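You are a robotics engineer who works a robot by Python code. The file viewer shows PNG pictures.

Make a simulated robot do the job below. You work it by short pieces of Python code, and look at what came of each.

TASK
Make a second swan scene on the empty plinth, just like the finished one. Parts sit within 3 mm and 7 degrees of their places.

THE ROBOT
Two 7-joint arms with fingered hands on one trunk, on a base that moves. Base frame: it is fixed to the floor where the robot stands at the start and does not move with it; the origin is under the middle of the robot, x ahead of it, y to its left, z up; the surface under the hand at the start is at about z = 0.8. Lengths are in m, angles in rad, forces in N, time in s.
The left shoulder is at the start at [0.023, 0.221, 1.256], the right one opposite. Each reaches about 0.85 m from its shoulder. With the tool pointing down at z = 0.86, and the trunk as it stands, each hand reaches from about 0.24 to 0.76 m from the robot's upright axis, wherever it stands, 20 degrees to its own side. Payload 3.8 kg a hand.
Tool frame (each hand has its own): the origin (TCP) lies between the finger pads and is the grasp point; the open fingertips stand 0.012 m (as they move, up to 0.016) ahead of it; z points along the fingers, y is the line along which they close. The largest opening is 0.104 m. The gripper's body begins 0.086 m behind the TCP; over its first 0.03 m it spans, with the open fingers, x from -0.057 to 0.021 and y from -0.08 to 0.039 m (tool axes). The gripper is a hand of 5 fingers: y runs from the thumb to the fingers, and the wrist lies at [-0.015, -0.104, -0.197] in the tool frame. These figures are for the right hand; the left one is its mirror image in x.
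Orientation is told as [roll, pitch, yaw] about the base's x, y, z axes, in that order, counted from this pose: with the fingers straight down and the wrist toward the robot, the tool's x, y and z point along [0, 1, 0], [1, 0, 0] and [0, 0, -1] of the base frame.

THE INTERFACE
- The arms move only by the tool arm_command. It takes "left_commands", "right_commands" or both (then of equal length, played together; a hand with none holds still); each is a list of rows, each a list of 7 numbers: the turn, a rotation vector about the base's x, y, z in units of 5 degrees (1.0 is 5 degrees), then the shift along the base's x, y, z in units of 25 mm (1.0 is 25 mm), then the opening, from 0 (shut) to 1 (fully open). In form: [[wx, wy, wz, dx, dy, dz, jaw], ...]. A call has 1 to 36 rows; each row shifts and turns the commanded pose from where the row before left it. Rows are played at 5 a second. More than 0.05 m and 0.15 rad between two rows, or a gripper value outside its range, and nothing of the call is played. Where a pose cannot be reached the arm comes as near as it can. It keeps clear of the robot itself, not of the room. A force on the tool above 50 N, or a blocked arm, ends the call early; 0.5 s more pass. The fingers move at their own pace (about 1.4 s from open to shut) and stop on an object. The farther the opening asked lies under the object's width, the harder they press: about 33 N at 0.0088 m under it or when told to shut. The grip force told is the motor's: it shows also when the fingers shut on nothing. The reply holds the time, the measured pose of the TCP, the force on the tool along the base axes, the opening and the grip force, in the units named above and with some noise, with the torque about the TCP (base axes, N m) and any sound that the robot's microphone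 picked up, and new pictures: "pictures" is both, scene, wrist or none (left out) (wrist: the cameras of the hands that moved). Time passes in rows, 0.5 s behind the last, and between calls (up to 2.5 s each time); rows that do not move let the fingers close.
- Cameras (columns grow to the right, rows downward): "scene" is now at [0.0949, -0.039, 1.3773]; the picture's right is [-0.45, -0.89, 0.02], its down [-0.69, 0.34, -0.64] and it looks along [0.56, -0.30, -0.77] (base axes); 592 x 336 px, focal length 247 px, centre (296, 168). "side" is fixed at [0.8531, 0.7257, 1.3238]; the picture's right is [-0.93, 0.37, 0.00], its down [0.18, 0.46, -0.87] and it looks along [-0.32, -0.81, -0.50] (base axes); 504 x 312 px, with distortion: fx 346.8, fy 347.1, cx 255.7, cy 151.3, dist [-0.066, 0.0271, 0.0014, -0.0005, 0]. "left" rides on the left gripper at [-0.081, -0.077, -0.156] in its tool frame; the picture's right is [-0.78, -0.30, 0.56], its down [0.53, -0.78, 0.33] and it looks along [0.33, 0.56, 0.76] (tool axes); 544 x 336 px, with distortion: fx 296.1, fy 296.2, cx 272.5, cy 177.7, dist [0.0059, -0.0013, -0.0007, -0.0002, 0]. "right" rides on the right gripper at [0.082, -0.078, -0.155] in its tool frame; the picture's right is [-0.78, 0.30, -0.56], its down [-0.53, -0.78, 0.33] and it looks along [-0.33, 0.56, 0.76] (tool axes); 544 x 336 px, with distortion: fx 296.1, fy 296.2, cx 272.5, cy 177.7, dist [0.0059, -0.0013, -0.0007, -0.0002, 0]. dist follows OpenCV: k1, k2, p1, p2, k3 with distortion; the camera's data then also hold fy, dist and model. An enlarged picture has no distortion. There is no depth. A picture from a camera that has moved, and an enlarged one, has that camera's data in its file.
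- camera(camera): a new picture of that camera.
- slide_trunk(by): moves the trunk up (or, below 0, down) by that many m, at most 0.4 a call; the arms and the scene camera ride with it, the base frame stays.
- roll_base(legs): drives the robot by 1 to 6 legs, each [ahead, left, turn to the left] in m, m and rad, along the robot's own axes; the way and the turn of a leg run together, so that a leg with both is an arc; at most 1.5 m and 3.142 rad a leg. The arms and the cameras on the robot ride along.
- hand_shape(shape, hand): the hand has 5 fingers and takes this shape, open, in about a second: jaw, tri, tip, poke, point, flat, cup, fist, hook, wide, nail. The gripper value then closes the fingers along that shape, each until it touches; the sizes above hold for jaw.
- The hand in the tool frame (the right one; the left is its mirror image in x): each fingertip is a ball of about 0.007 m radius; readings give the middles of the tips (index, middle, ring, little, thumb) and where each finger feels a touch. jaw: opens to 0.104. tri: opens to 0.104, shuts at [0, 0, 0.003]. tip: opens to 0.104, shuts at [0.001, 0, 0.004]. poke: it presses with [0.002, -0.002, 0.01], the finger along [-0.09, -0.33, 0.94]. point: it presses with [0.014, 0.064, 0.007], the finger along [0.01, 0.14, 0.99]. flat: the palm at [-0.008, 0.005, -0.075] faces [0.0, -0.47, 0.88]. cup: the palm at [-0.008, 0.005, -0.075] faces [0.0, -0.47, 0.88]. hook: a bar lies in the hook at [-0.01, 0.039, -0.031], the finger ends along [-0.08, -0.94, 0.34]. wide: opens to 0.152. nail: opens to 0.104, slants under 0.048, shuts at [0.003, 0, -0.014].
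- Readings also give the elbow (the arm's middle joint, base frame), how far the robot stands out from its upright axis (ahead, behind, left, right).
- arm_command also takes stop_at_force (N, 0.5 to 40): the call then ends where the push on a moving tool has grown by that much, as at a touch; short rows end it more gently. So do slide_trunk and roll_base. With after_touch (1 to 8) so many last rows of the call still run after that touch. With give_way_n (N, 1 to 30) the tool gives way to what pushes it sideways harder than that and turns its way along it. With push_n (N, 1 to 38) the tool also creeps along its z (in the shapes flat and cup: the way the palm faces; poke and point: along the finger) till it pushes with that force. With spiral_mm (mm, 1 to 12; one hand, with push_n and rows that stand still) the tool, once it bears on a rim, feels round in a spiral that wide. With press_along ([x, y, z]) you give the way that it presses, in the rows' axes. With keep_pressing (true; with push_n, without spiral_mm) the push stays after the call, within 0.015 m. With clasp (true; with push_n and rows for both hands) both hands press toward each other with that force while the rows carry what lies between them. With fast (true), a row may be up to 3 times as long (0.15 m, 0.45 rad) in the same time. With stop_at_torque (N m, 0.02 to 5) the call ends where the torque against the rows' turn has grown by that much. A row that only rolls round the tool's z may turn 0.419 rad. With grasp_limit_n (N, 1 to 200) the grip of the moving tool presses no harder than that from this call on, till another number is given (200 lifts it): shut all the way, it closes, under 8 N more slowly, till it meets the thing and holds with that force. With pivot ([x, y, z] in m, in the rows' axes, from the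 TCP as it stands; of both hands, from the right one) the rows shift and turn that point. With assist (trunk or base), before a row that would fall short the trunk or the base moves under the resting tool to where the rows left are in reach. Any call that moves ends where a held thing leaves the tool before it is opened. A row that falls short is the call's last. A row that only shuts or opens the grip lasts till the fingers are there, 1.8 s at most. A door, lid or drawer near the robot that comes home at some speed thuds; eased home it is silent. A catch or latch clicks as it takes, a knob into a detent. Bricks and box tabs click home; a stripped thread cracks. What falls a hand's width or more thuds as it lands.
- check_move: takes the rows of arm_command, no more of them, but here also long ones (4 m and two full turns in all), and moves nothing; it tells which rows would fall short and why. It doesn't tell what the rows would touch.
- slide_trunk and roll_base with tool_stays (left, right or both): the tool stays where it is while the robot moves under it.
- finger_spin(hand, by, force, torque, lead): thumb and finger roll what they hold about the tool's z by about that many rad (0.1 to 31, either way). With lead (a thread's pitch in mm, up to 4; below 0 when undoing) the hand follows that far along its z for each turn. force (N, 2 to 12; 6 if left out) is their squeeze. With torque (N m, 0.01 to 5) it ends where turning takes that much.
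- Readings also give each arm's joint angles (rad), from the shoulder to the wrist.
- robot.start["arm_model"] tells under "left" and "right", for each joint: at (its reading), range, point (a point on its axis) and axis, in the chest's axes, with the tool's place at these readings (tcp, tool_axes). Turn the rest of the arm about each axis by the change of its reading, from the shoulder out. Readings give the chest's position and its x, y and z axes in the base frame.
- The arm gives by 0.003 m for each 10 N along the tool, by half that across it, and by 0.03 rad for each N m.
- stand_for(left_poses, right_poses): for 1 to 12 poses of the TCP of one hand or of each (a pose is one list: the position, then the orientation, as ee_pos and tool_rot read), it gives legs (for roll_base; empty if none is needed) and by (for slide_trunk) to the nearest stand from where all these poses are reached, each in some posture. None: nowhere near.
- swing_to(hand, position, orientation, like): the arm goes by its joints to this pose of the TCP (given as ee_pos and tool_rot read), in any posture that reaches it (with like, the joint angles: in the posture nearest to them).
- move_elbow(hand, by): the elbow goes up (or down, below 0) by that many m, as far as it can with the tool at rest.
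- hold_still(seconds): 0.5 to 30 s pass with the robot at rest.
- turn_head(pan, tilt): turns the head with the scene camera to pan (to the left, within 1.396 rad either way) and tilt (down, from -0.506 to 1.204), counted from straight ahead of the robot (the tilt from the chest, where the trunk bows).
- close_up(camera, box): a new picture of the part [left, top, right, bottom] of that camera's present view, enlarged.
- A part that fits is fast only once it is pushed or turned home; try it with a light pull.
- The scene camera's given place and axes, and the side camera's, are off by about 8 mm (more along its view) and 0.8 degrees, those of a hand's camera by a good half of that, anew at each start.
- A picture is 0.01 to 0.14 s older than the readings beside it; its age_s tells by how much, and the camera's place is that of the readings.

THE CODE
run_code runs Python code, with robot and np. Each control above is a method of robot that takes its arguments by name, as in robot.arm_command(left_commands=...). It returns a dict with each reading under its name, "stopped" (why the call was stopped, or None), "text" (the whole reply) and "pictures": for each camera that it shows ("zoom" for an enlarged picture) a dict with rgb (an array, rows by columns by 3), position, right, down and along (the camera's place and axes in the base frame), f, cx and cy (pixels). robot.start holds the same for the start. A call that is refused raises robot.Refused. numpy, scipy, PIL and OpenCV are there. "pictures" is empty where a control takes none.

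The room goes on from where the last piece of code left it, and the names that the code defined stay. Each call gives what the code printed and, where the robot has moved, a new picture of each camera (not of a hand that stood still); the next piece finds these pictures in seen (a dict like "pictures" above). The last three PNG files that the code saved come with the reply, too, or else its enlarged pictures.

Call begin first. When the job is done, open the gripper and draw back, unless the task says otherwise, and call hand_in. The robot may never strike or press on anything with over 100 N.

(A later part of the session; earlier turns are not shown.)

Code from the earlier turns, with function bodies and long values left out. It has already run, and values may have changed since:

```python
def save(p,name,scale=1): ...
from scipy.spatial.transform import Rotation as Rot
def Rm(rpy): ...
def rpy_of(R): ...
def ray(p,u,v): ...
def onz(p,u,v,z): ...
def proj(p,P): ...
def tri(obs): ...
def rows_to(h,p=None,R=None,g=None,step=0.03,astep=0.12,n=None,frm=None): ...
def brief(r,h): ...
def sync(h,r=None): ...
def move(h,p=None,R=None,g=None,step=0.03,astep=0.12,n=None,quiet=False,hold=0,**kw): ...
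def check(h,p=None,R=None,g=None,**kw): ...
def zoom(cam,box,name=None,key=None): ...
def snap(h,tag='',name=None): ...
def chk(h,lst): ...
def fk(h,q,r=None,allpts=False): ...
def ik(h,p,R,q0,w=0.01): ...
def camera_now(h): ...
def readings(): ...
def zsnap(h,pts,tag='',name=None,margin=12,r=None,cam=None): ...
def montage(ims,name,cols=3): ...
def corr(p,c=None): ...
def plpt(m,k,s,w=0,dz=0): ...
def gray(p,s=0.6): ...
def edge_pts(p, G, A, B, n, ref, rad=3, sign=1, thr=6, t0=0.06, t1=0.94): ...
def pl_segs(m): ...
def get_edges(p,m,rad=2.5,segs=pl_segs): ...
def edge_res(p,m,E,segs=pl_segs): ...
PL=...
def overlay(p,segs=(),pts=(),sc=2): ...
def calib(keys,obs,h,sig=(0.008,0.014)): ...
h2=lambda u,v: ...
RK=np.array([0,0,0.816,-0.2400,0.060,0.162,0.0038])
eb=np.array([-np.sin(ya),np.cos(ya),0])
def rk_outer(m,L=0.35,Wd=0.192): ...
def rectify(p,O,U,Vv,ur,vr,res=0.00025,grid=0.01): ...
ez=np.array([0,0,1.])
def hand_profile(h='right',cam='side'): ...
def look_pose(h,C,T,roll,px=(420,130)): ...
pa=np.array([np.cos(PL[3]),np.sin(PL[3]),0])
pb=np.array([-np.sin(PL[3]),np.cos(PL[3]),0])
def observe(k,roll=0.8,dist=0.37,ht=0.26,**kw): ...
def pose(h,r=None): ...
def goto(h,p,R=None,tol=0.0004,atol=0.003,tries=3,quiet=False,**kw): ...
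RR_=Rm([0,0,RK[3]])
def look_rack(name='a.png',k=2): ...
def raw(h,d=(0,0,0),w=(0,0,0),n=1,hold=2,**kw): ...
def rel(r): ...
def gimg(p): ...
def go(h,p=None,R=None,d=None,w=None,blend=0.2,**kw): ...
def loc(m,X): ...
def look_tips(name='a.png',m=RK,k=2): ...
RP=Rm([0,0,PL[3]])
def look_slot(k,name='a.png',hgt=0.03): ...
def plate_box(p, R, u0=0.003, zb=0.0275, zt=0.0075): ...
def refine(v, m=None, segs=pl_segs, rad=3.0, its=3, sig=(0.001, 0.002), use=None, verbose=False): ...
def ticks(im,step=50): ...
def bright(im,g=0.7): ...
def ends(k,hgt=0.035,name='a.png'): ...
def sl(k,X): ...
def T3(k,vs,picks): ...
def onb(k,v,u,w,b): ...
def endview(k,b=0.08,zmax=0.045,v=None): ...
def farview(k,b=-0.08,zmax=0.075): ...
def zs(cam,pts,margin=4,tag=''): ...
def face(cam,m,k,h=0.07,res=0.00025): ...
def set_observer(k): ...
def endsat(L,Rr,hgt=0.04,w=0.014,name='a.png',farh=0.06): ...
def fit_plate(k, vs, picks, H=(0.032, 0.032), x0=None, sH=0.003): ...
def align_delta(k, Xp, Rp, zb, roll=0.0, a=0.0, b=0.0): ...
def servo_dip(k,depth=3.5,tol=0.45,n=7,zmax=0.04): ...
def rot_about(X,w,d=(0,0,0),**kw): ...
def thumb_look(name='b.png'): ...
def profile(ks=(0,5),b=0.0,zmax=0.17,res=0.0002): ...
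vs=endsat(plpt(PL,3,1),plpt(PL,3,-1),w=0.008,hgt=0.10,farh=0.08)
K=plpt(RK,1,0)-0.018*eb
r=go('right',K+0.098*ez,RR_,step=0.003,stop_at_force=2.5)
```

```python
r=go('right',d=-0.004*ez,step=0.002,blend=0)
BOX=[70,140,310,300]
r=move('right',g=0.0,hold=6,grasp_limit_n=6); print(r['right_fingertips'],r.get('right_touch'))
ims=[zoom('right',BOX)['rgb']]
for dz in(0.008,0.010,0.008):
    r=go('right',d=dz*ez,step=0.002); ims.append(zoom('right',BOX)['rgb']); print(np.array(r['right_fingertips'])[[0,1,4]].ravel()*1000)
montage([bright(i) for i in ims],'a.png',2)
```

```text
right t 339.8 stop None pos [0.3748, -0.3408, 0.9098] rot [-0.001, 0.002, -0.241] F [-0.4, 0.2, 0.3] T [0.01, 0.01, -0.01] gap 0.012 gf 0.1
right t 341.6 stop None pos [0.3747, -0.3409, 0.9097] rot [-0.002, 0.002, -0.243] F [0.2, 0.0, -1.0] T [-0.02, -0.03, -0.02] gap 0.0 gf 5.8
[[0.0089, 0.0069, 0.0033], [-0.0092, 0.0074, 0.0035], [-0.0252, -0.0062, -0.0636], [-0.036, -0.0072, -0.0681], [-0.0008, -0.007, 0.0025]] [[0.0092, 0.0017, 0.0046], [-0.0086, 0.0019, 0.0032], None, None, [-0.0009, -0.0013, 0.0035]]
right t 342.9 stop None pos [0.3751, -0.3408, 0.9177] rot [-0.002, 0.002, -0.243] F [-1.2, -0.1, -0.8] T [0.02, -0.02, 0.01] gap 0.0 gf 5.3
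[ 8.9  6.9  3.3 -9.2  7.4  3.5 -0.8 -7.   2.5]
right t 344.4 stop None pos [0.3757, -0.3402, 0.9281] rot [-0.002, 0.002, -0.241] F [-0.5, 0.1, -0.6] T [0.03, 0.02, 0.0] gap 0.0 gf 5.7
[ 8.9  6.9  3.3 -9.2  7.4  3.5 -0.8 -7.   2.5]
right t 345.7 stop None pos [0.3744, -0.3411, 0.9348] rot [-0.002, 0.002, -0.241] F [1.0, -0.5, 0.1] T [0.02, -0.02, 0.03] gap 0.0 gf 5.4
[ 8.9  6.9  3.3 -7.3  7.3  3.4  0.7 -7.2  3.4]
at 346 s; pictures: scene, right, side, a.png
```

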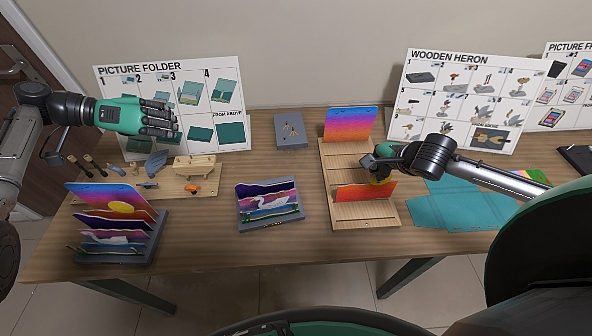

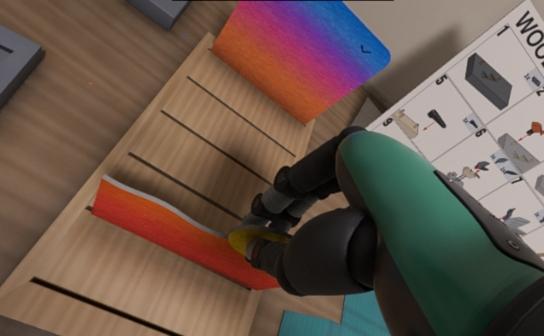

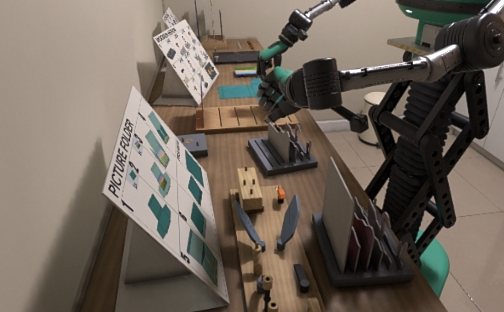

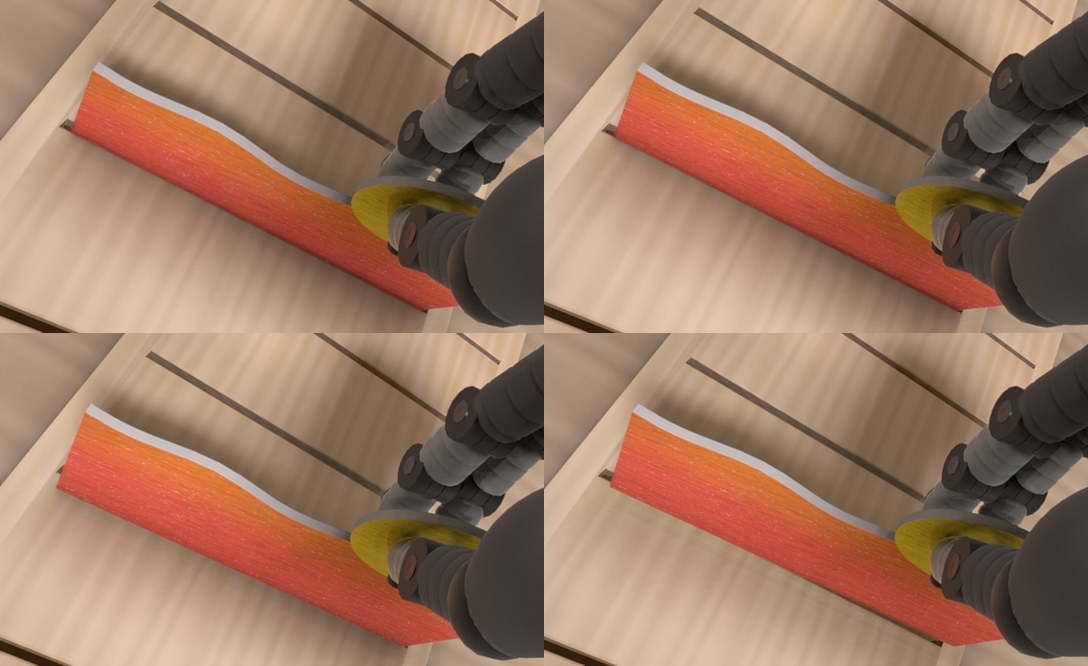

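```python
T4=plpt(PL,4,0)-0.018*pb
chk('right',[([0.42,-0.33,1.0],RR_),([0.48,-0.27,1.05],RP),(T4+0.02*pa+0.235*ez,RP),(T4+0.02*pa+0.135*ez,RP)])
r=go('right',d=0.02*ez,step=0.01,hold=0)
r=go('right',[0.42,-0.33,1.0],RR_,step=0.012,hold=0)
r=go('right',[0.48,-0.27,1.05],RP,step=0.012,hold=0)
r=go('right',T4+0.02*pa+0.232*ez,RP,step=0.012)
r=go('right',T4+0.018*pa+0.135*ez,RP,step=0.008,hold=5); print(sl(4,r['right_ee_pos']),np.array(r['right_fingertips'])[[0,1,4]].ravel()*1000)
vs=endsat(plpt(PL,4,1)+0.012*pa+0.018*ez,plpt(PL,4,-1)+0.018*pa+0.02*ez,w=0.014,hgt=0.09,farh=0.09)
```

```text
10 every row is in reach
right t 346.5 stop None pos [0.3748, -0.3386, 0.956] rot [-0.002, 0.001, -0.243] F [0.3, 0.0, -0.9] T [0.04, 0.02, -0.03] gap 0.0 gf 6.2
right t 348.2 stop None pos [0.4197, -0.3303, 1.0003] rot [-0.002, 0.002, -0.243] F [-1.0, 0.2, -0.8] T [-0.01, -0.01, 0.0] gap 0.0 gf 6.5
right t 350.5 stop None pos [0.4814, -0.2712, 1.0483] rot [-0.007, 0.004, -0.082] F [1.0, 0.2, -0.6] T [0.0, -0.03, 0.0] gap 0.0 gf 6.0
right t 354.3 stop None pos [0.5106, -0.0863, 1.0492] rot [-0.005, 0.004, -0.082] F [-0.3, 0.7, 0.2] T [-0.03, -0.04, 0.01] gap 0.0 gf 6.1
right t 358.0 stop None pos [0.5094, -0.0855, 0.9533] rot [-0.005, 0.004, -0.082] F [-0.9, 0.4, -0.3] T [-0.02, 0.0, -0.02] gap 0.0 gf 5.8
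[ 18.7075 -18.1115 135.1738] [ 9.6  5.6  4.8 -8.3  7.7  3.7  0.1 -6.5  4. ]
at 358 s; pictures: scene, right, side, a.png
```

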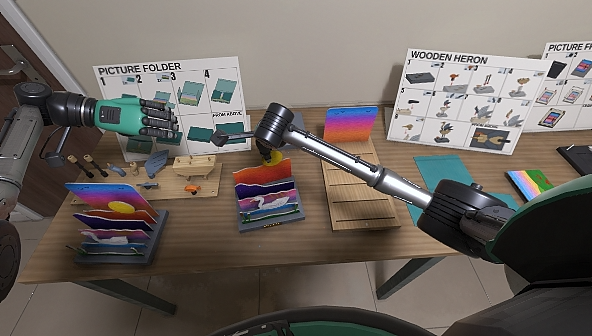

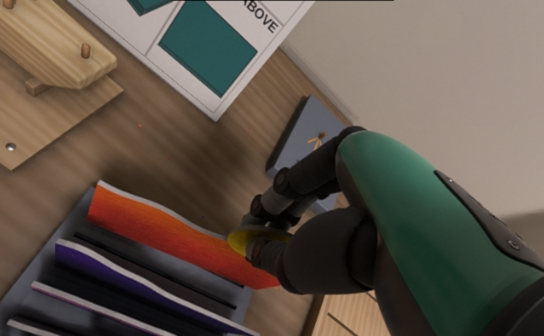

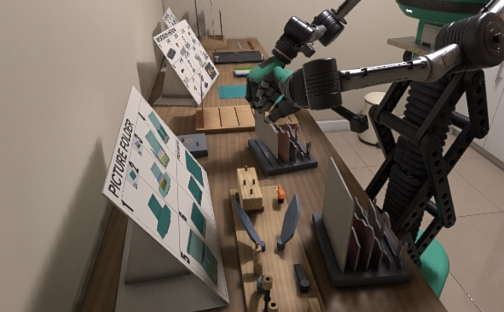

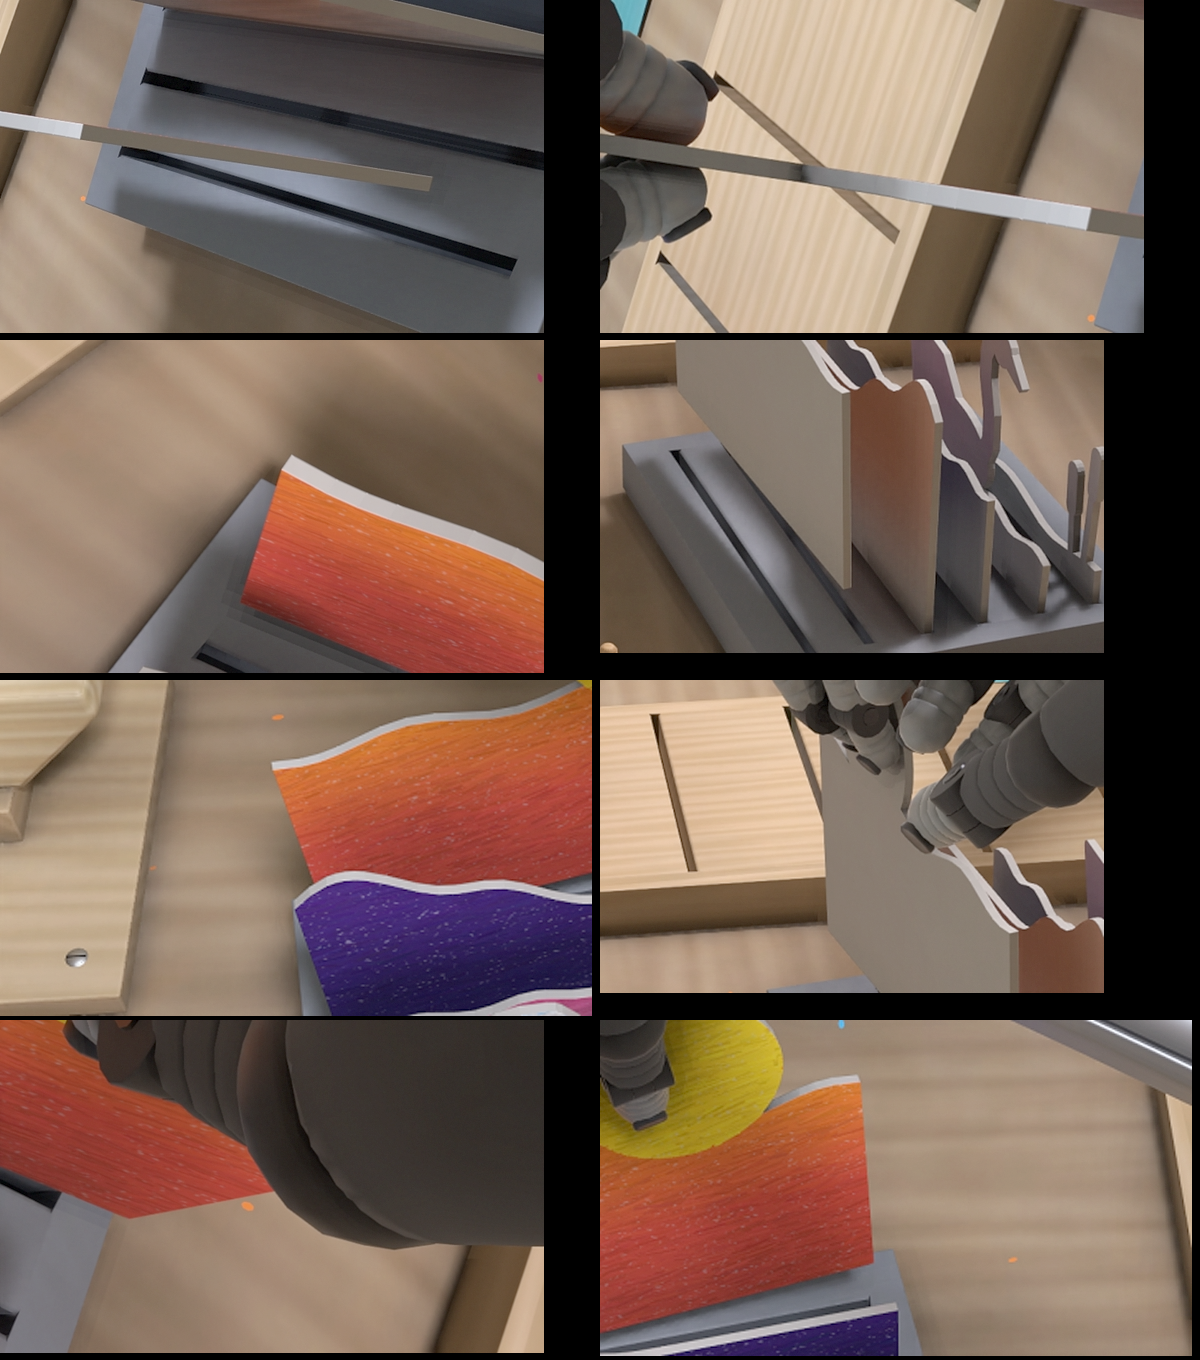

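```python
Xp,Rp=fit_plate(4,vs,[(0,'nbf',433,177),(0,'nbk',430,192),(0,'ntf',83,124),(0,'ntk',80,140),(1,'ntf',491,207),(1,'ntk',486,231),(2,'nbf',240,261),(2,'ntf',282,130),(2,'ntk',291,116),(3,'nbf',251,248),(3,'ntf',250,52),(4,'ntf',273,91),(3,'fbk',78,51),(5,'fbk',228,245),(6,'fbf',131,199),(7,'fbf',274,243),(7,'ftf',261,63)],H=(0.078,0.081))
p,R=pose('right'); print('TCP in plate frame',Rp.T@(p-Xp)*1000)
d,w=align_delta(4,Xp,Rp,0.012,roll=-0.025,a=0.001); print(d*1000,w,rpy_of(Rot.from_rotvec(w).as_matrix()@pose('right')[1]))
r=go('right',d=d,w=w,step=0.002,astep=0.01,hold=4,blend=0,stop_at_force=2.5); print(sl(4,r['right_ee_pos']),np.array(r['right_fingertips'])[[0,1,4]].ravel()*1000)
print(endview(4,zmax=0.06)[0])
vs=endsat(plpt(PL,4,1)+0.004*ez,plpt(PL,4,-1)+0.008*ez,w=0.008,hgt=0.09,farh=0.09)
```

```text
bottom centre mm [14.  -2.  24.9] roll(a),lean(b),yaw deg [-1.68  2.43  3.42] H [79.5 82.1] res [0.3 0.5 0.1 0.2 0.1 0.2 0.8 0.1 0.2 0.8 0.6 0.4 0.5 0.6 0.5 0.4 0.8]
 near bottom [ 9.2 77.8 22.7]  far bottom [ 18.8 -81.8  27.2]
TCP in plate frame [ -1.0305 -19.4371 109.8081]
[-18.5683   2.8922 -12.9142] [ 0.0009 -0.0433 -0.0591] [ 0.0007 -0.0389 -0.1412]
right t 361.6 stop None pos [0.4898, -0.0825, 0.9411] rot [0.006, -0.035, -0.137] F [0.2, -0.5, -0.5] T [0.03, -0.04, 0.06] gap 0.0 gf 6.3
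[ -1.0675 -16.6596 122.9738] [ 9.6  5.6  4.8 -8.3  7.7  3.7  0.3 -7.5  2.7]
{'zb': np.float64(9.2), 'a': np.float64(-2.28), 'lean': np.float64(1.9), 'n': 44}
at 362 s; pictures: scene, right, side, a.png
```

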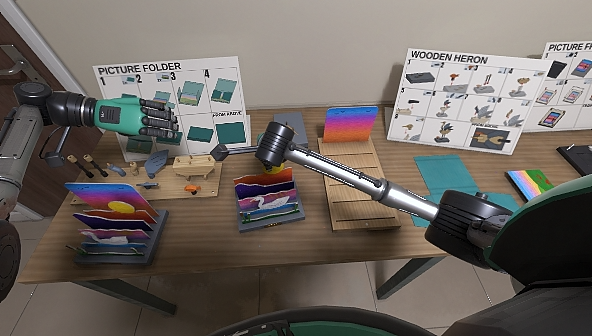

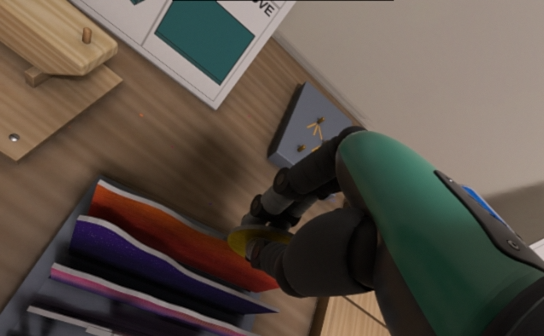

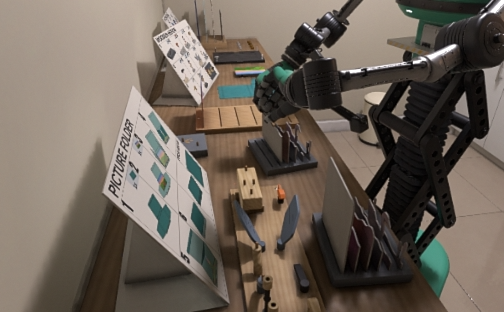

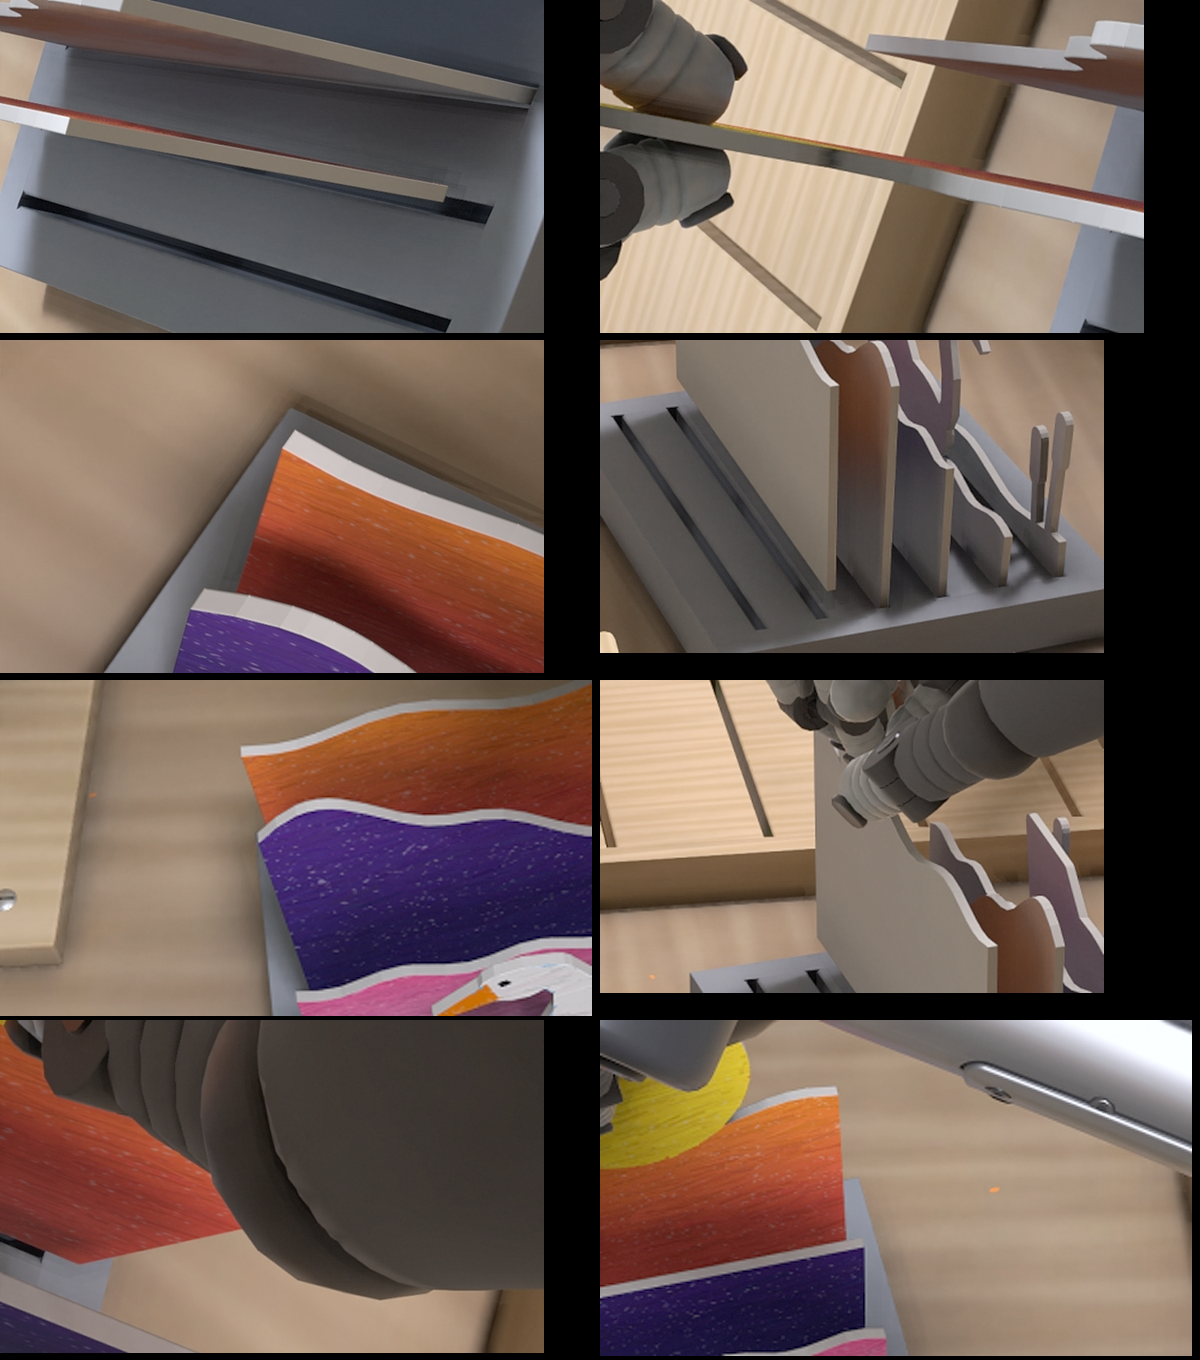

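```python
Xp,Rp=fit_plate(4,vs,[(0,'nbf',448,186),(0,'nbk',444,202),(0,'ntf',70,117),(0,'ntk',65,135),(2,'ntf',283,108),(2,'ntk',294,91),(3,'nbf',236,249),(3,'ntf',239,46),(4,'ntf',241,77),(3,'fbk',77,37),(5,'fbk',218,255),(6,'fbf',79,243),(7,'ftf',237,76)],H=(0.0795,0.082),sH=0.001)
d,w=align_delta(4,Xp,Rp,0.0075,roll=-0.025,a=0.0); print(d*1000,w)
r=go('right',d=d,w=w,step=0.001,astep=0.005,hold=4,blend=0,stop_at_force=2.5); print(sl(4,r['right_ee_pos']))
for i in range(4):
    print(endview(4,zmax=0.06)[0]); robot.hold_still(seconds=0.6)
vs=endsat(plpt(PL,4,1)+0.002*ez,plpt(PL,4,-1)+0.006*ez,w=0.008,hgt=0.09,farh=0.09)
```

```text
bottom centre mm [-3.  -0.4 11.1] roll(a),lean(b),yaw deg [-1.37  1.57 -0.43] H [79.8 83. ] res [0.3 0.4 0.1 0.3 0.5 0.6 0.8 0.6 0.6 0.2 0.3 0.1 0.2]
 near bottom [-2.5 79.6  9.2]  far bottom [ -3.6 -80.4  13.1]
[ 0.151   0.5111 -3.5936] [-0.0032 -0.0272  0.0079]
right t 363.7 stop None pos [0.4886, -0.0825, 0.9376] rot [0.001, -0.068, -0.131] F [-0.1, 0.1, -0.5] T [-0.01, 0.02, -0.03] gap 0.0 gf 6.3
[ -2.2638 -16.7538 119.4738]
{'zb': np.float64(5.7), 'a': np.float64(2.38), 'lean': np.float64(0.0), 'n': 45}
{'zb': np.float64(5.7), 'a': np.float64(2.42), 'lean': np.float64(-0.0), 'n': 45}
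{'zb': np.float64(5.7), 'a': np.float64(2.43), 'lean': np.float64(-0.1), 'n': 45}
{'zb': np.float64(5.7), 'a': np.float64(2.42), 'lean': np.float64(-0.0), 'n': 45}
at 366 s; pictures: scene, right, side, a.png
```

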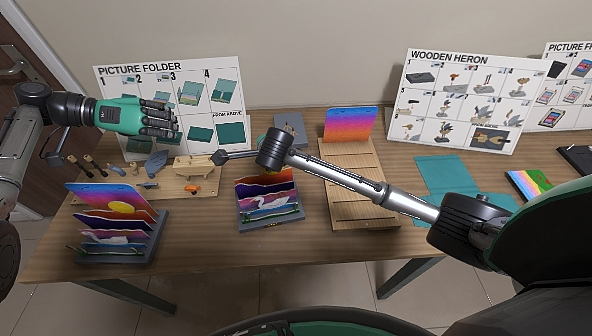

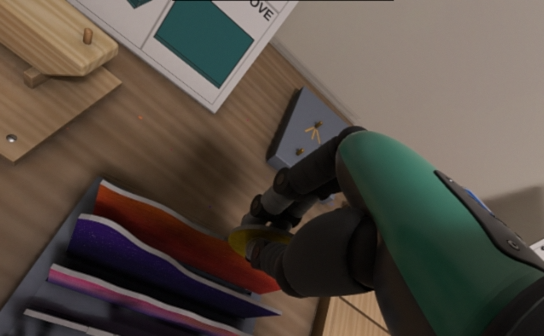

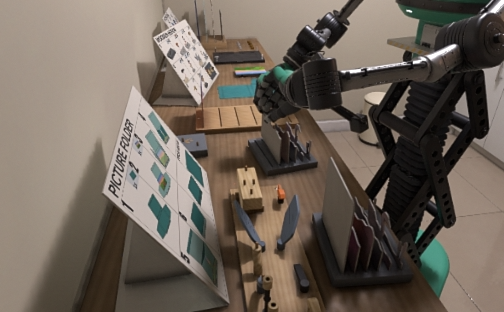

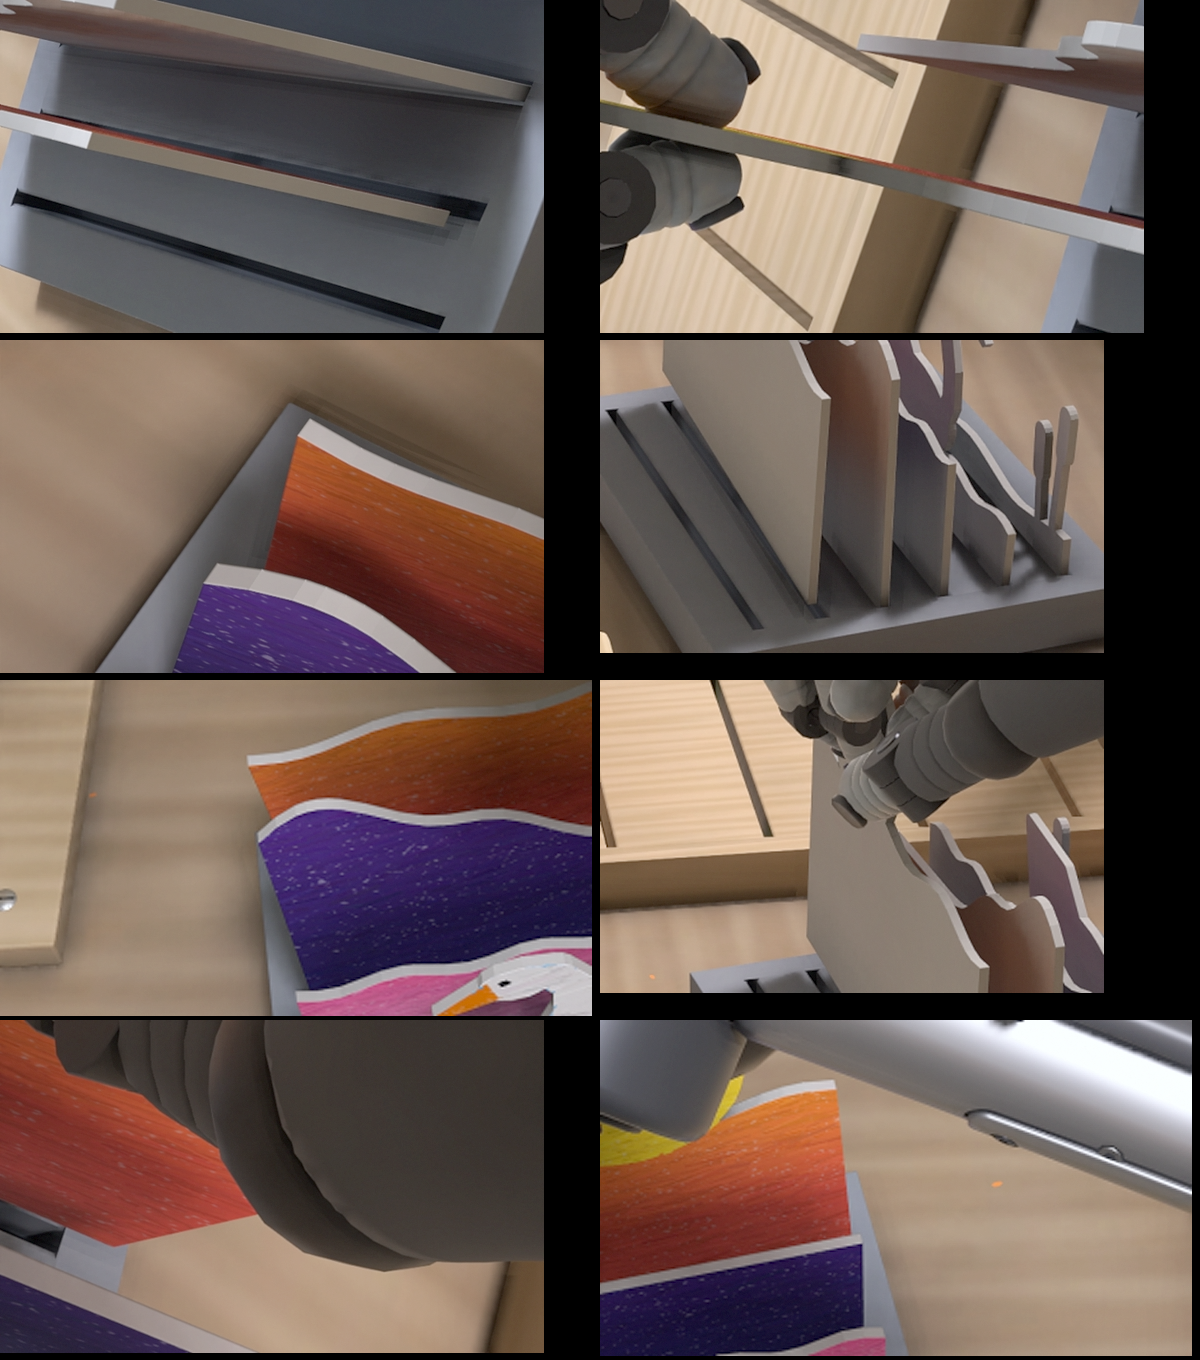

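```python
Xp,Rp=fit_plate(4,vs,[(0,'nbf',449,211),(0,'nbk',445,226),(0,'ntf',93,132),(0,'ntk',87,149),(2,'ntf',299,97),(2,'ntk',309,79),(3,'nbf',217,262),(3,'ntf',230,59),(4,'ntf',248,87),(3,'fbk',63,32),(5,'fbk',207,255),(6,'fbf',115,226),(7,'ftf',236,71)],H=(0.0795,0.082),sH=0.001)
d,w=align_delta(4,Xp,Rp,0.0065,roll=-0.028,a=0.0); print(d*1000,w)
r=go('right',d=d,w=w,step=0.001,astep=0.005,hold=4,blend=0,stop_at_force=2.5); print(sl(4,r['right_ee_pos']))
print(endview(4,zmax=0.06)[0])
vs=endsat(plpt(PL,4,1)+0.002*ez,plpt(PL,4,-1)+0.006*ez,w=0.008,hgt=0.09,farh=0.09)
```

```text
bottom centre mm [ 1.1 -3.7  7.5] roll(a),lean(b),yaw deg [-3.51 -0.18 -0.86] H [80.  81.4] res [0.2 0.3 0.3 0.2 0.4 0.4 0.6 0.5 0.1 0.8 0.5 0.8 0.4]
 near bottom [ 2.3 76.2  2.6]  far bottom [ -0.1 -83.5  12.4]
[-0.4873 -0.0709 -1.5068] [0.0335 0.0007 0.015 ]
right t 368.7 stop None pos [0.4907, -0.0832, 0.9354] rot [0.038, -0.064, -0.116] F [0.2, -1.1, -0.5] T [0.01, 0.05, -0.05] gap 0.0 gf 6.3
[ -0.1153 -17.2868 117.2738]
{'zb': np.float64(4.7), 'a': np.float64(-1.04), 'lean': np.float64(-0.1), 'n': 42}
at 369 s; pictures: scene, side, a.png
```

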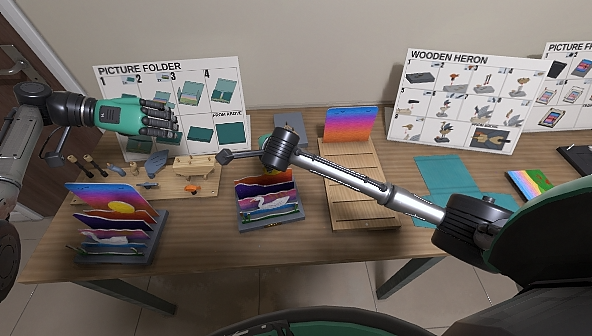

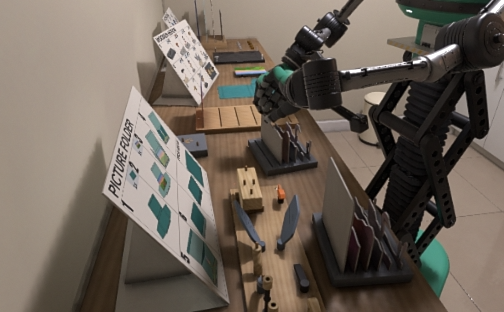

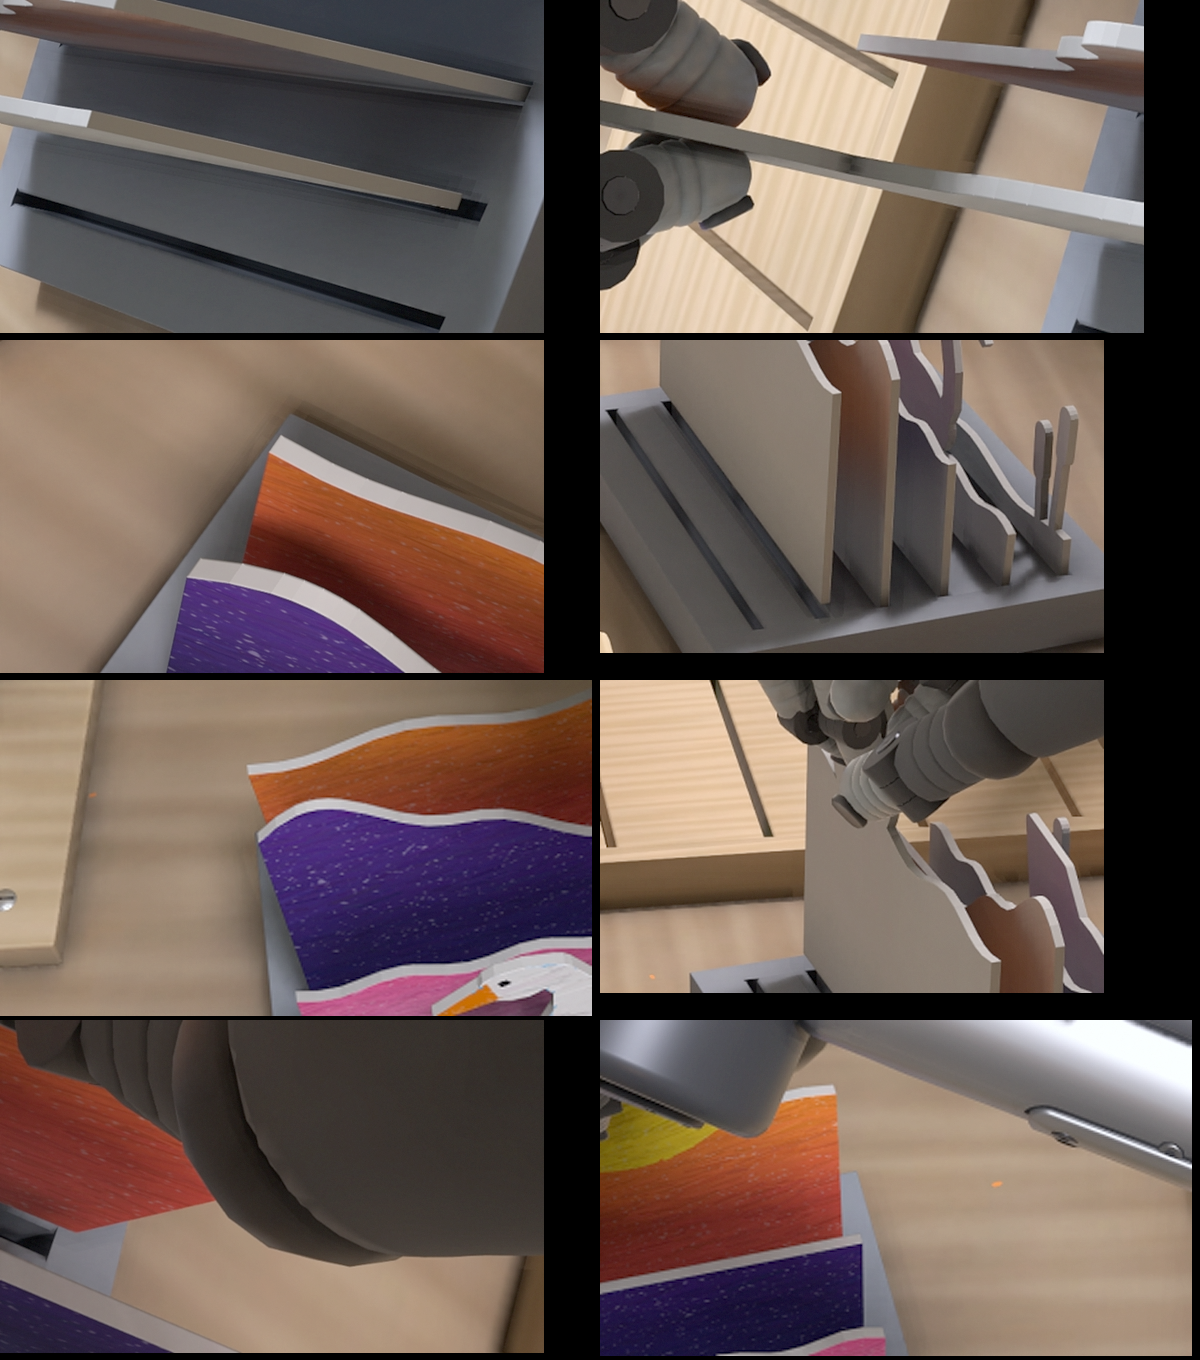

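```python
Xp,Rp=fit_plate(4,vs,[(0,'nbf',462,194),(0,'nbk',458,209),(0,'ntf',92,111),(0,'ntk',87,129),(2,'ntf',269,113),(2,'ntk',279,96),(3,'nbf',230,261),(3,'ntf',240,53),(4,'ntf',248,96),(3,'fbk',60,47),(5,'fbk',204,274),(6,'fbf',77,211),(7,'ftf',236,75)],H=(0.0797,0.082),sH=0.001)
```

```text
bottom centre mm [0.3 0.1 6.2] roll(a),lean(b),yaw deg [-1.1  -0.41  1.1 ] H [79.4 82.2] res [0.1 0.2 0.1 0.3 0.5 0.7 0.4 0.2 0.5 0.5 0.4 0.6 0.9]
 near bottom [-1.2 80.1  4.6]  far bottom [  1.9 -79.9   7.7]
at 369 s; pictures: none, as the robot has not moved
```

```python
r=rot_about(Xp,-0.016*ez,-0.001*ez,n=3,stop_at_force=2.0)
servo_dip(4,depth=2.0,tol=0.6)
vs=endsat(plpt(PL,4,1),plpt(PL,4,-1),w=0.008,hgt=0.085,farh=0.09)
```

```text
right t 369.9 stop None pos [0.4905, -0.0836, 0.9352] rot [0.036, -0.065, -0.129] F [0.8, 0.2, -0.2] T [0.02, 0.02, -0.02] gap 0.0 gf 5.9
{'zb': np.float64(3.7), 'a': np.float64(0.64), 'lean': np.float64(-0.3), 'n': 34}
{'zb': np.float64(4.2), 'a': np.float64(1.38), 'lean': np.float64(-0.8), 'n': 44}
{'zb': np.float64(2.7), 'a': np.float64(-0.86), 'lean': np.float64(-0.7), 'n': 44}
{'zb': np.float64(2.3), 'a': np.float64(-0.51), 'lean': np.float64(-0.8), 'n': 45}
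right t 374.0 stop None pos [0.4888, -0.0828, 0.93] rot [0.036, -0.065, -0.129] F [0.0, 0.1, 0.0] T [0.01, 0.03, 0.02] gap 0.0 gf 5.9
dipped {'zb': np.float64(-1.3), 'a': np.float64(-0.38), 'lean': np.float64(-1.0), 'n': 44}
at 374 s; pictures: scene, right, side, b.png, a.png
```

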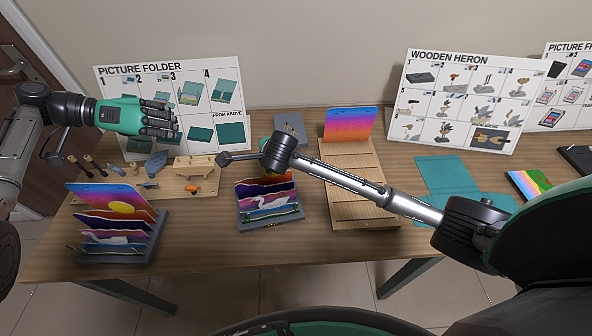

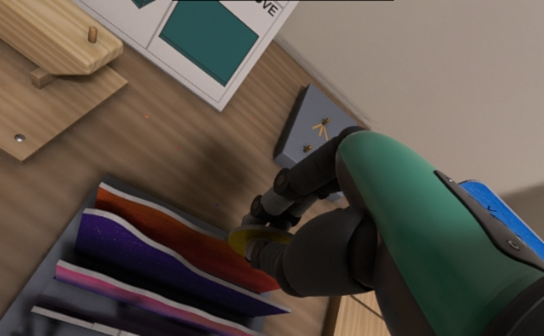

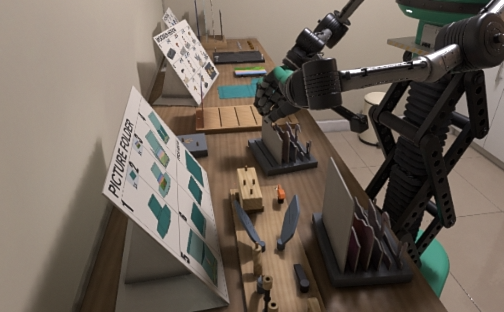

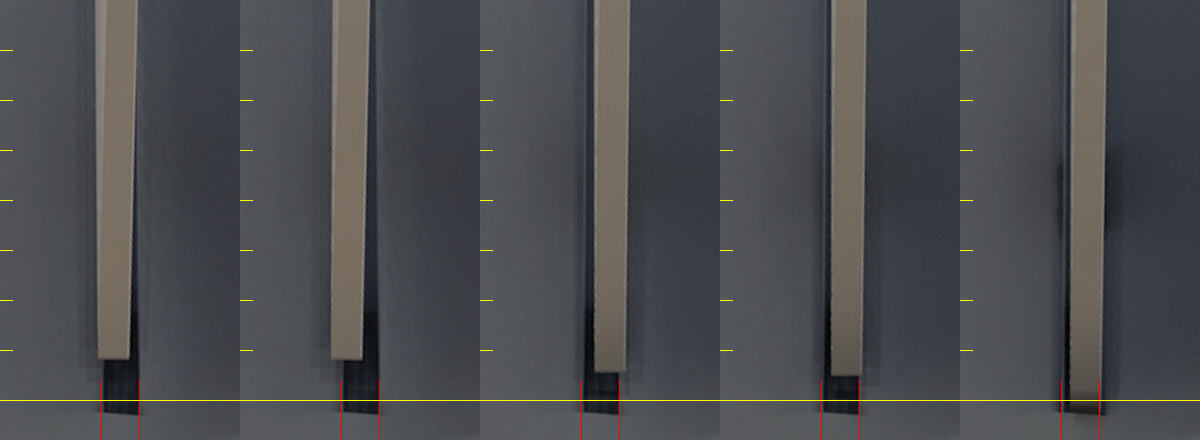

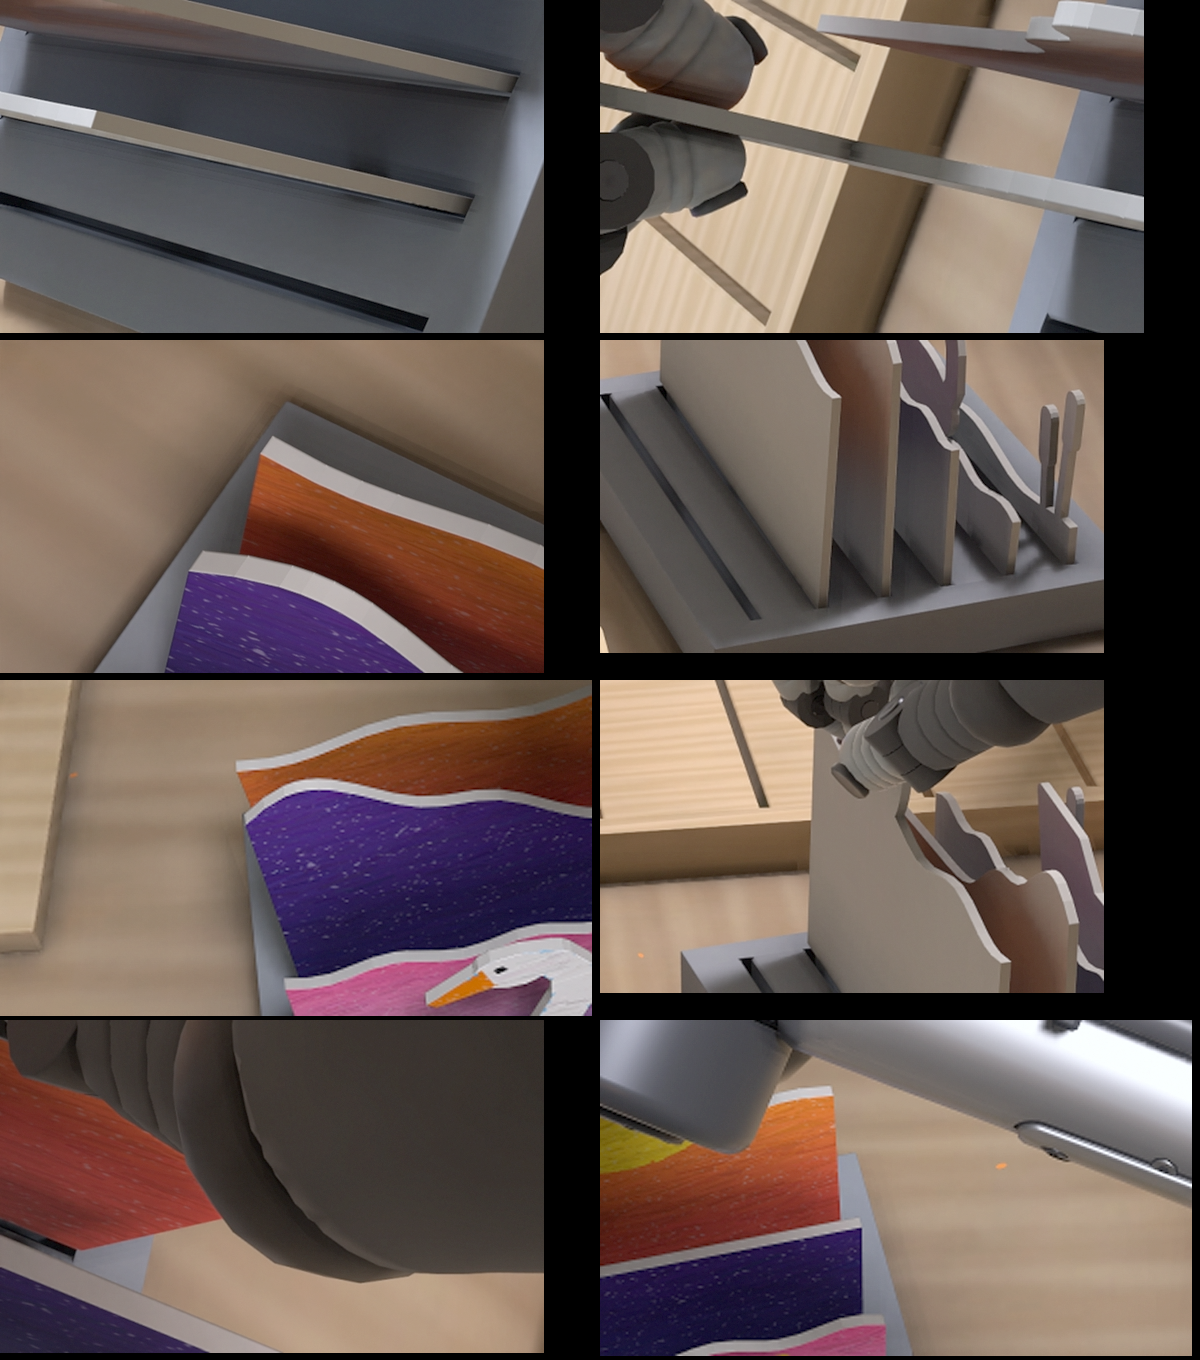

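```python
r=rot_about(plpt(PL,4,0),0.022*pa+0.008*pb,-0.0045*ez+0.0005*pb+0.0003*pa,n=6,stop_at_force=2.0)
print(sl(4,r['right_ee_pos'])); print(endview(4,zmax=0.06)[0])
vs=endsat(plpt(PL,4,1),plpt(PL,4,-1),w=0.008,hgt=0.085,farh=0.09)
```

```text
right t 375.8 stop None pos [0.4894, -0.0837, 0.9256] rot [0.054, -0.058, -0.132] F [-0.5, -0.1, 0.0] T [-0.02, 0.02, -0.04] gap 0.0 gf 6.0
[ -1.3721 -17.8873 107.4738]
{'zb': np.float64(-1.3), 'a': np.float64(-0.31), 'lean': np.float64(-0.3), 'n': 44}
at 376 s; pictures: scene, right, side, a.png
```

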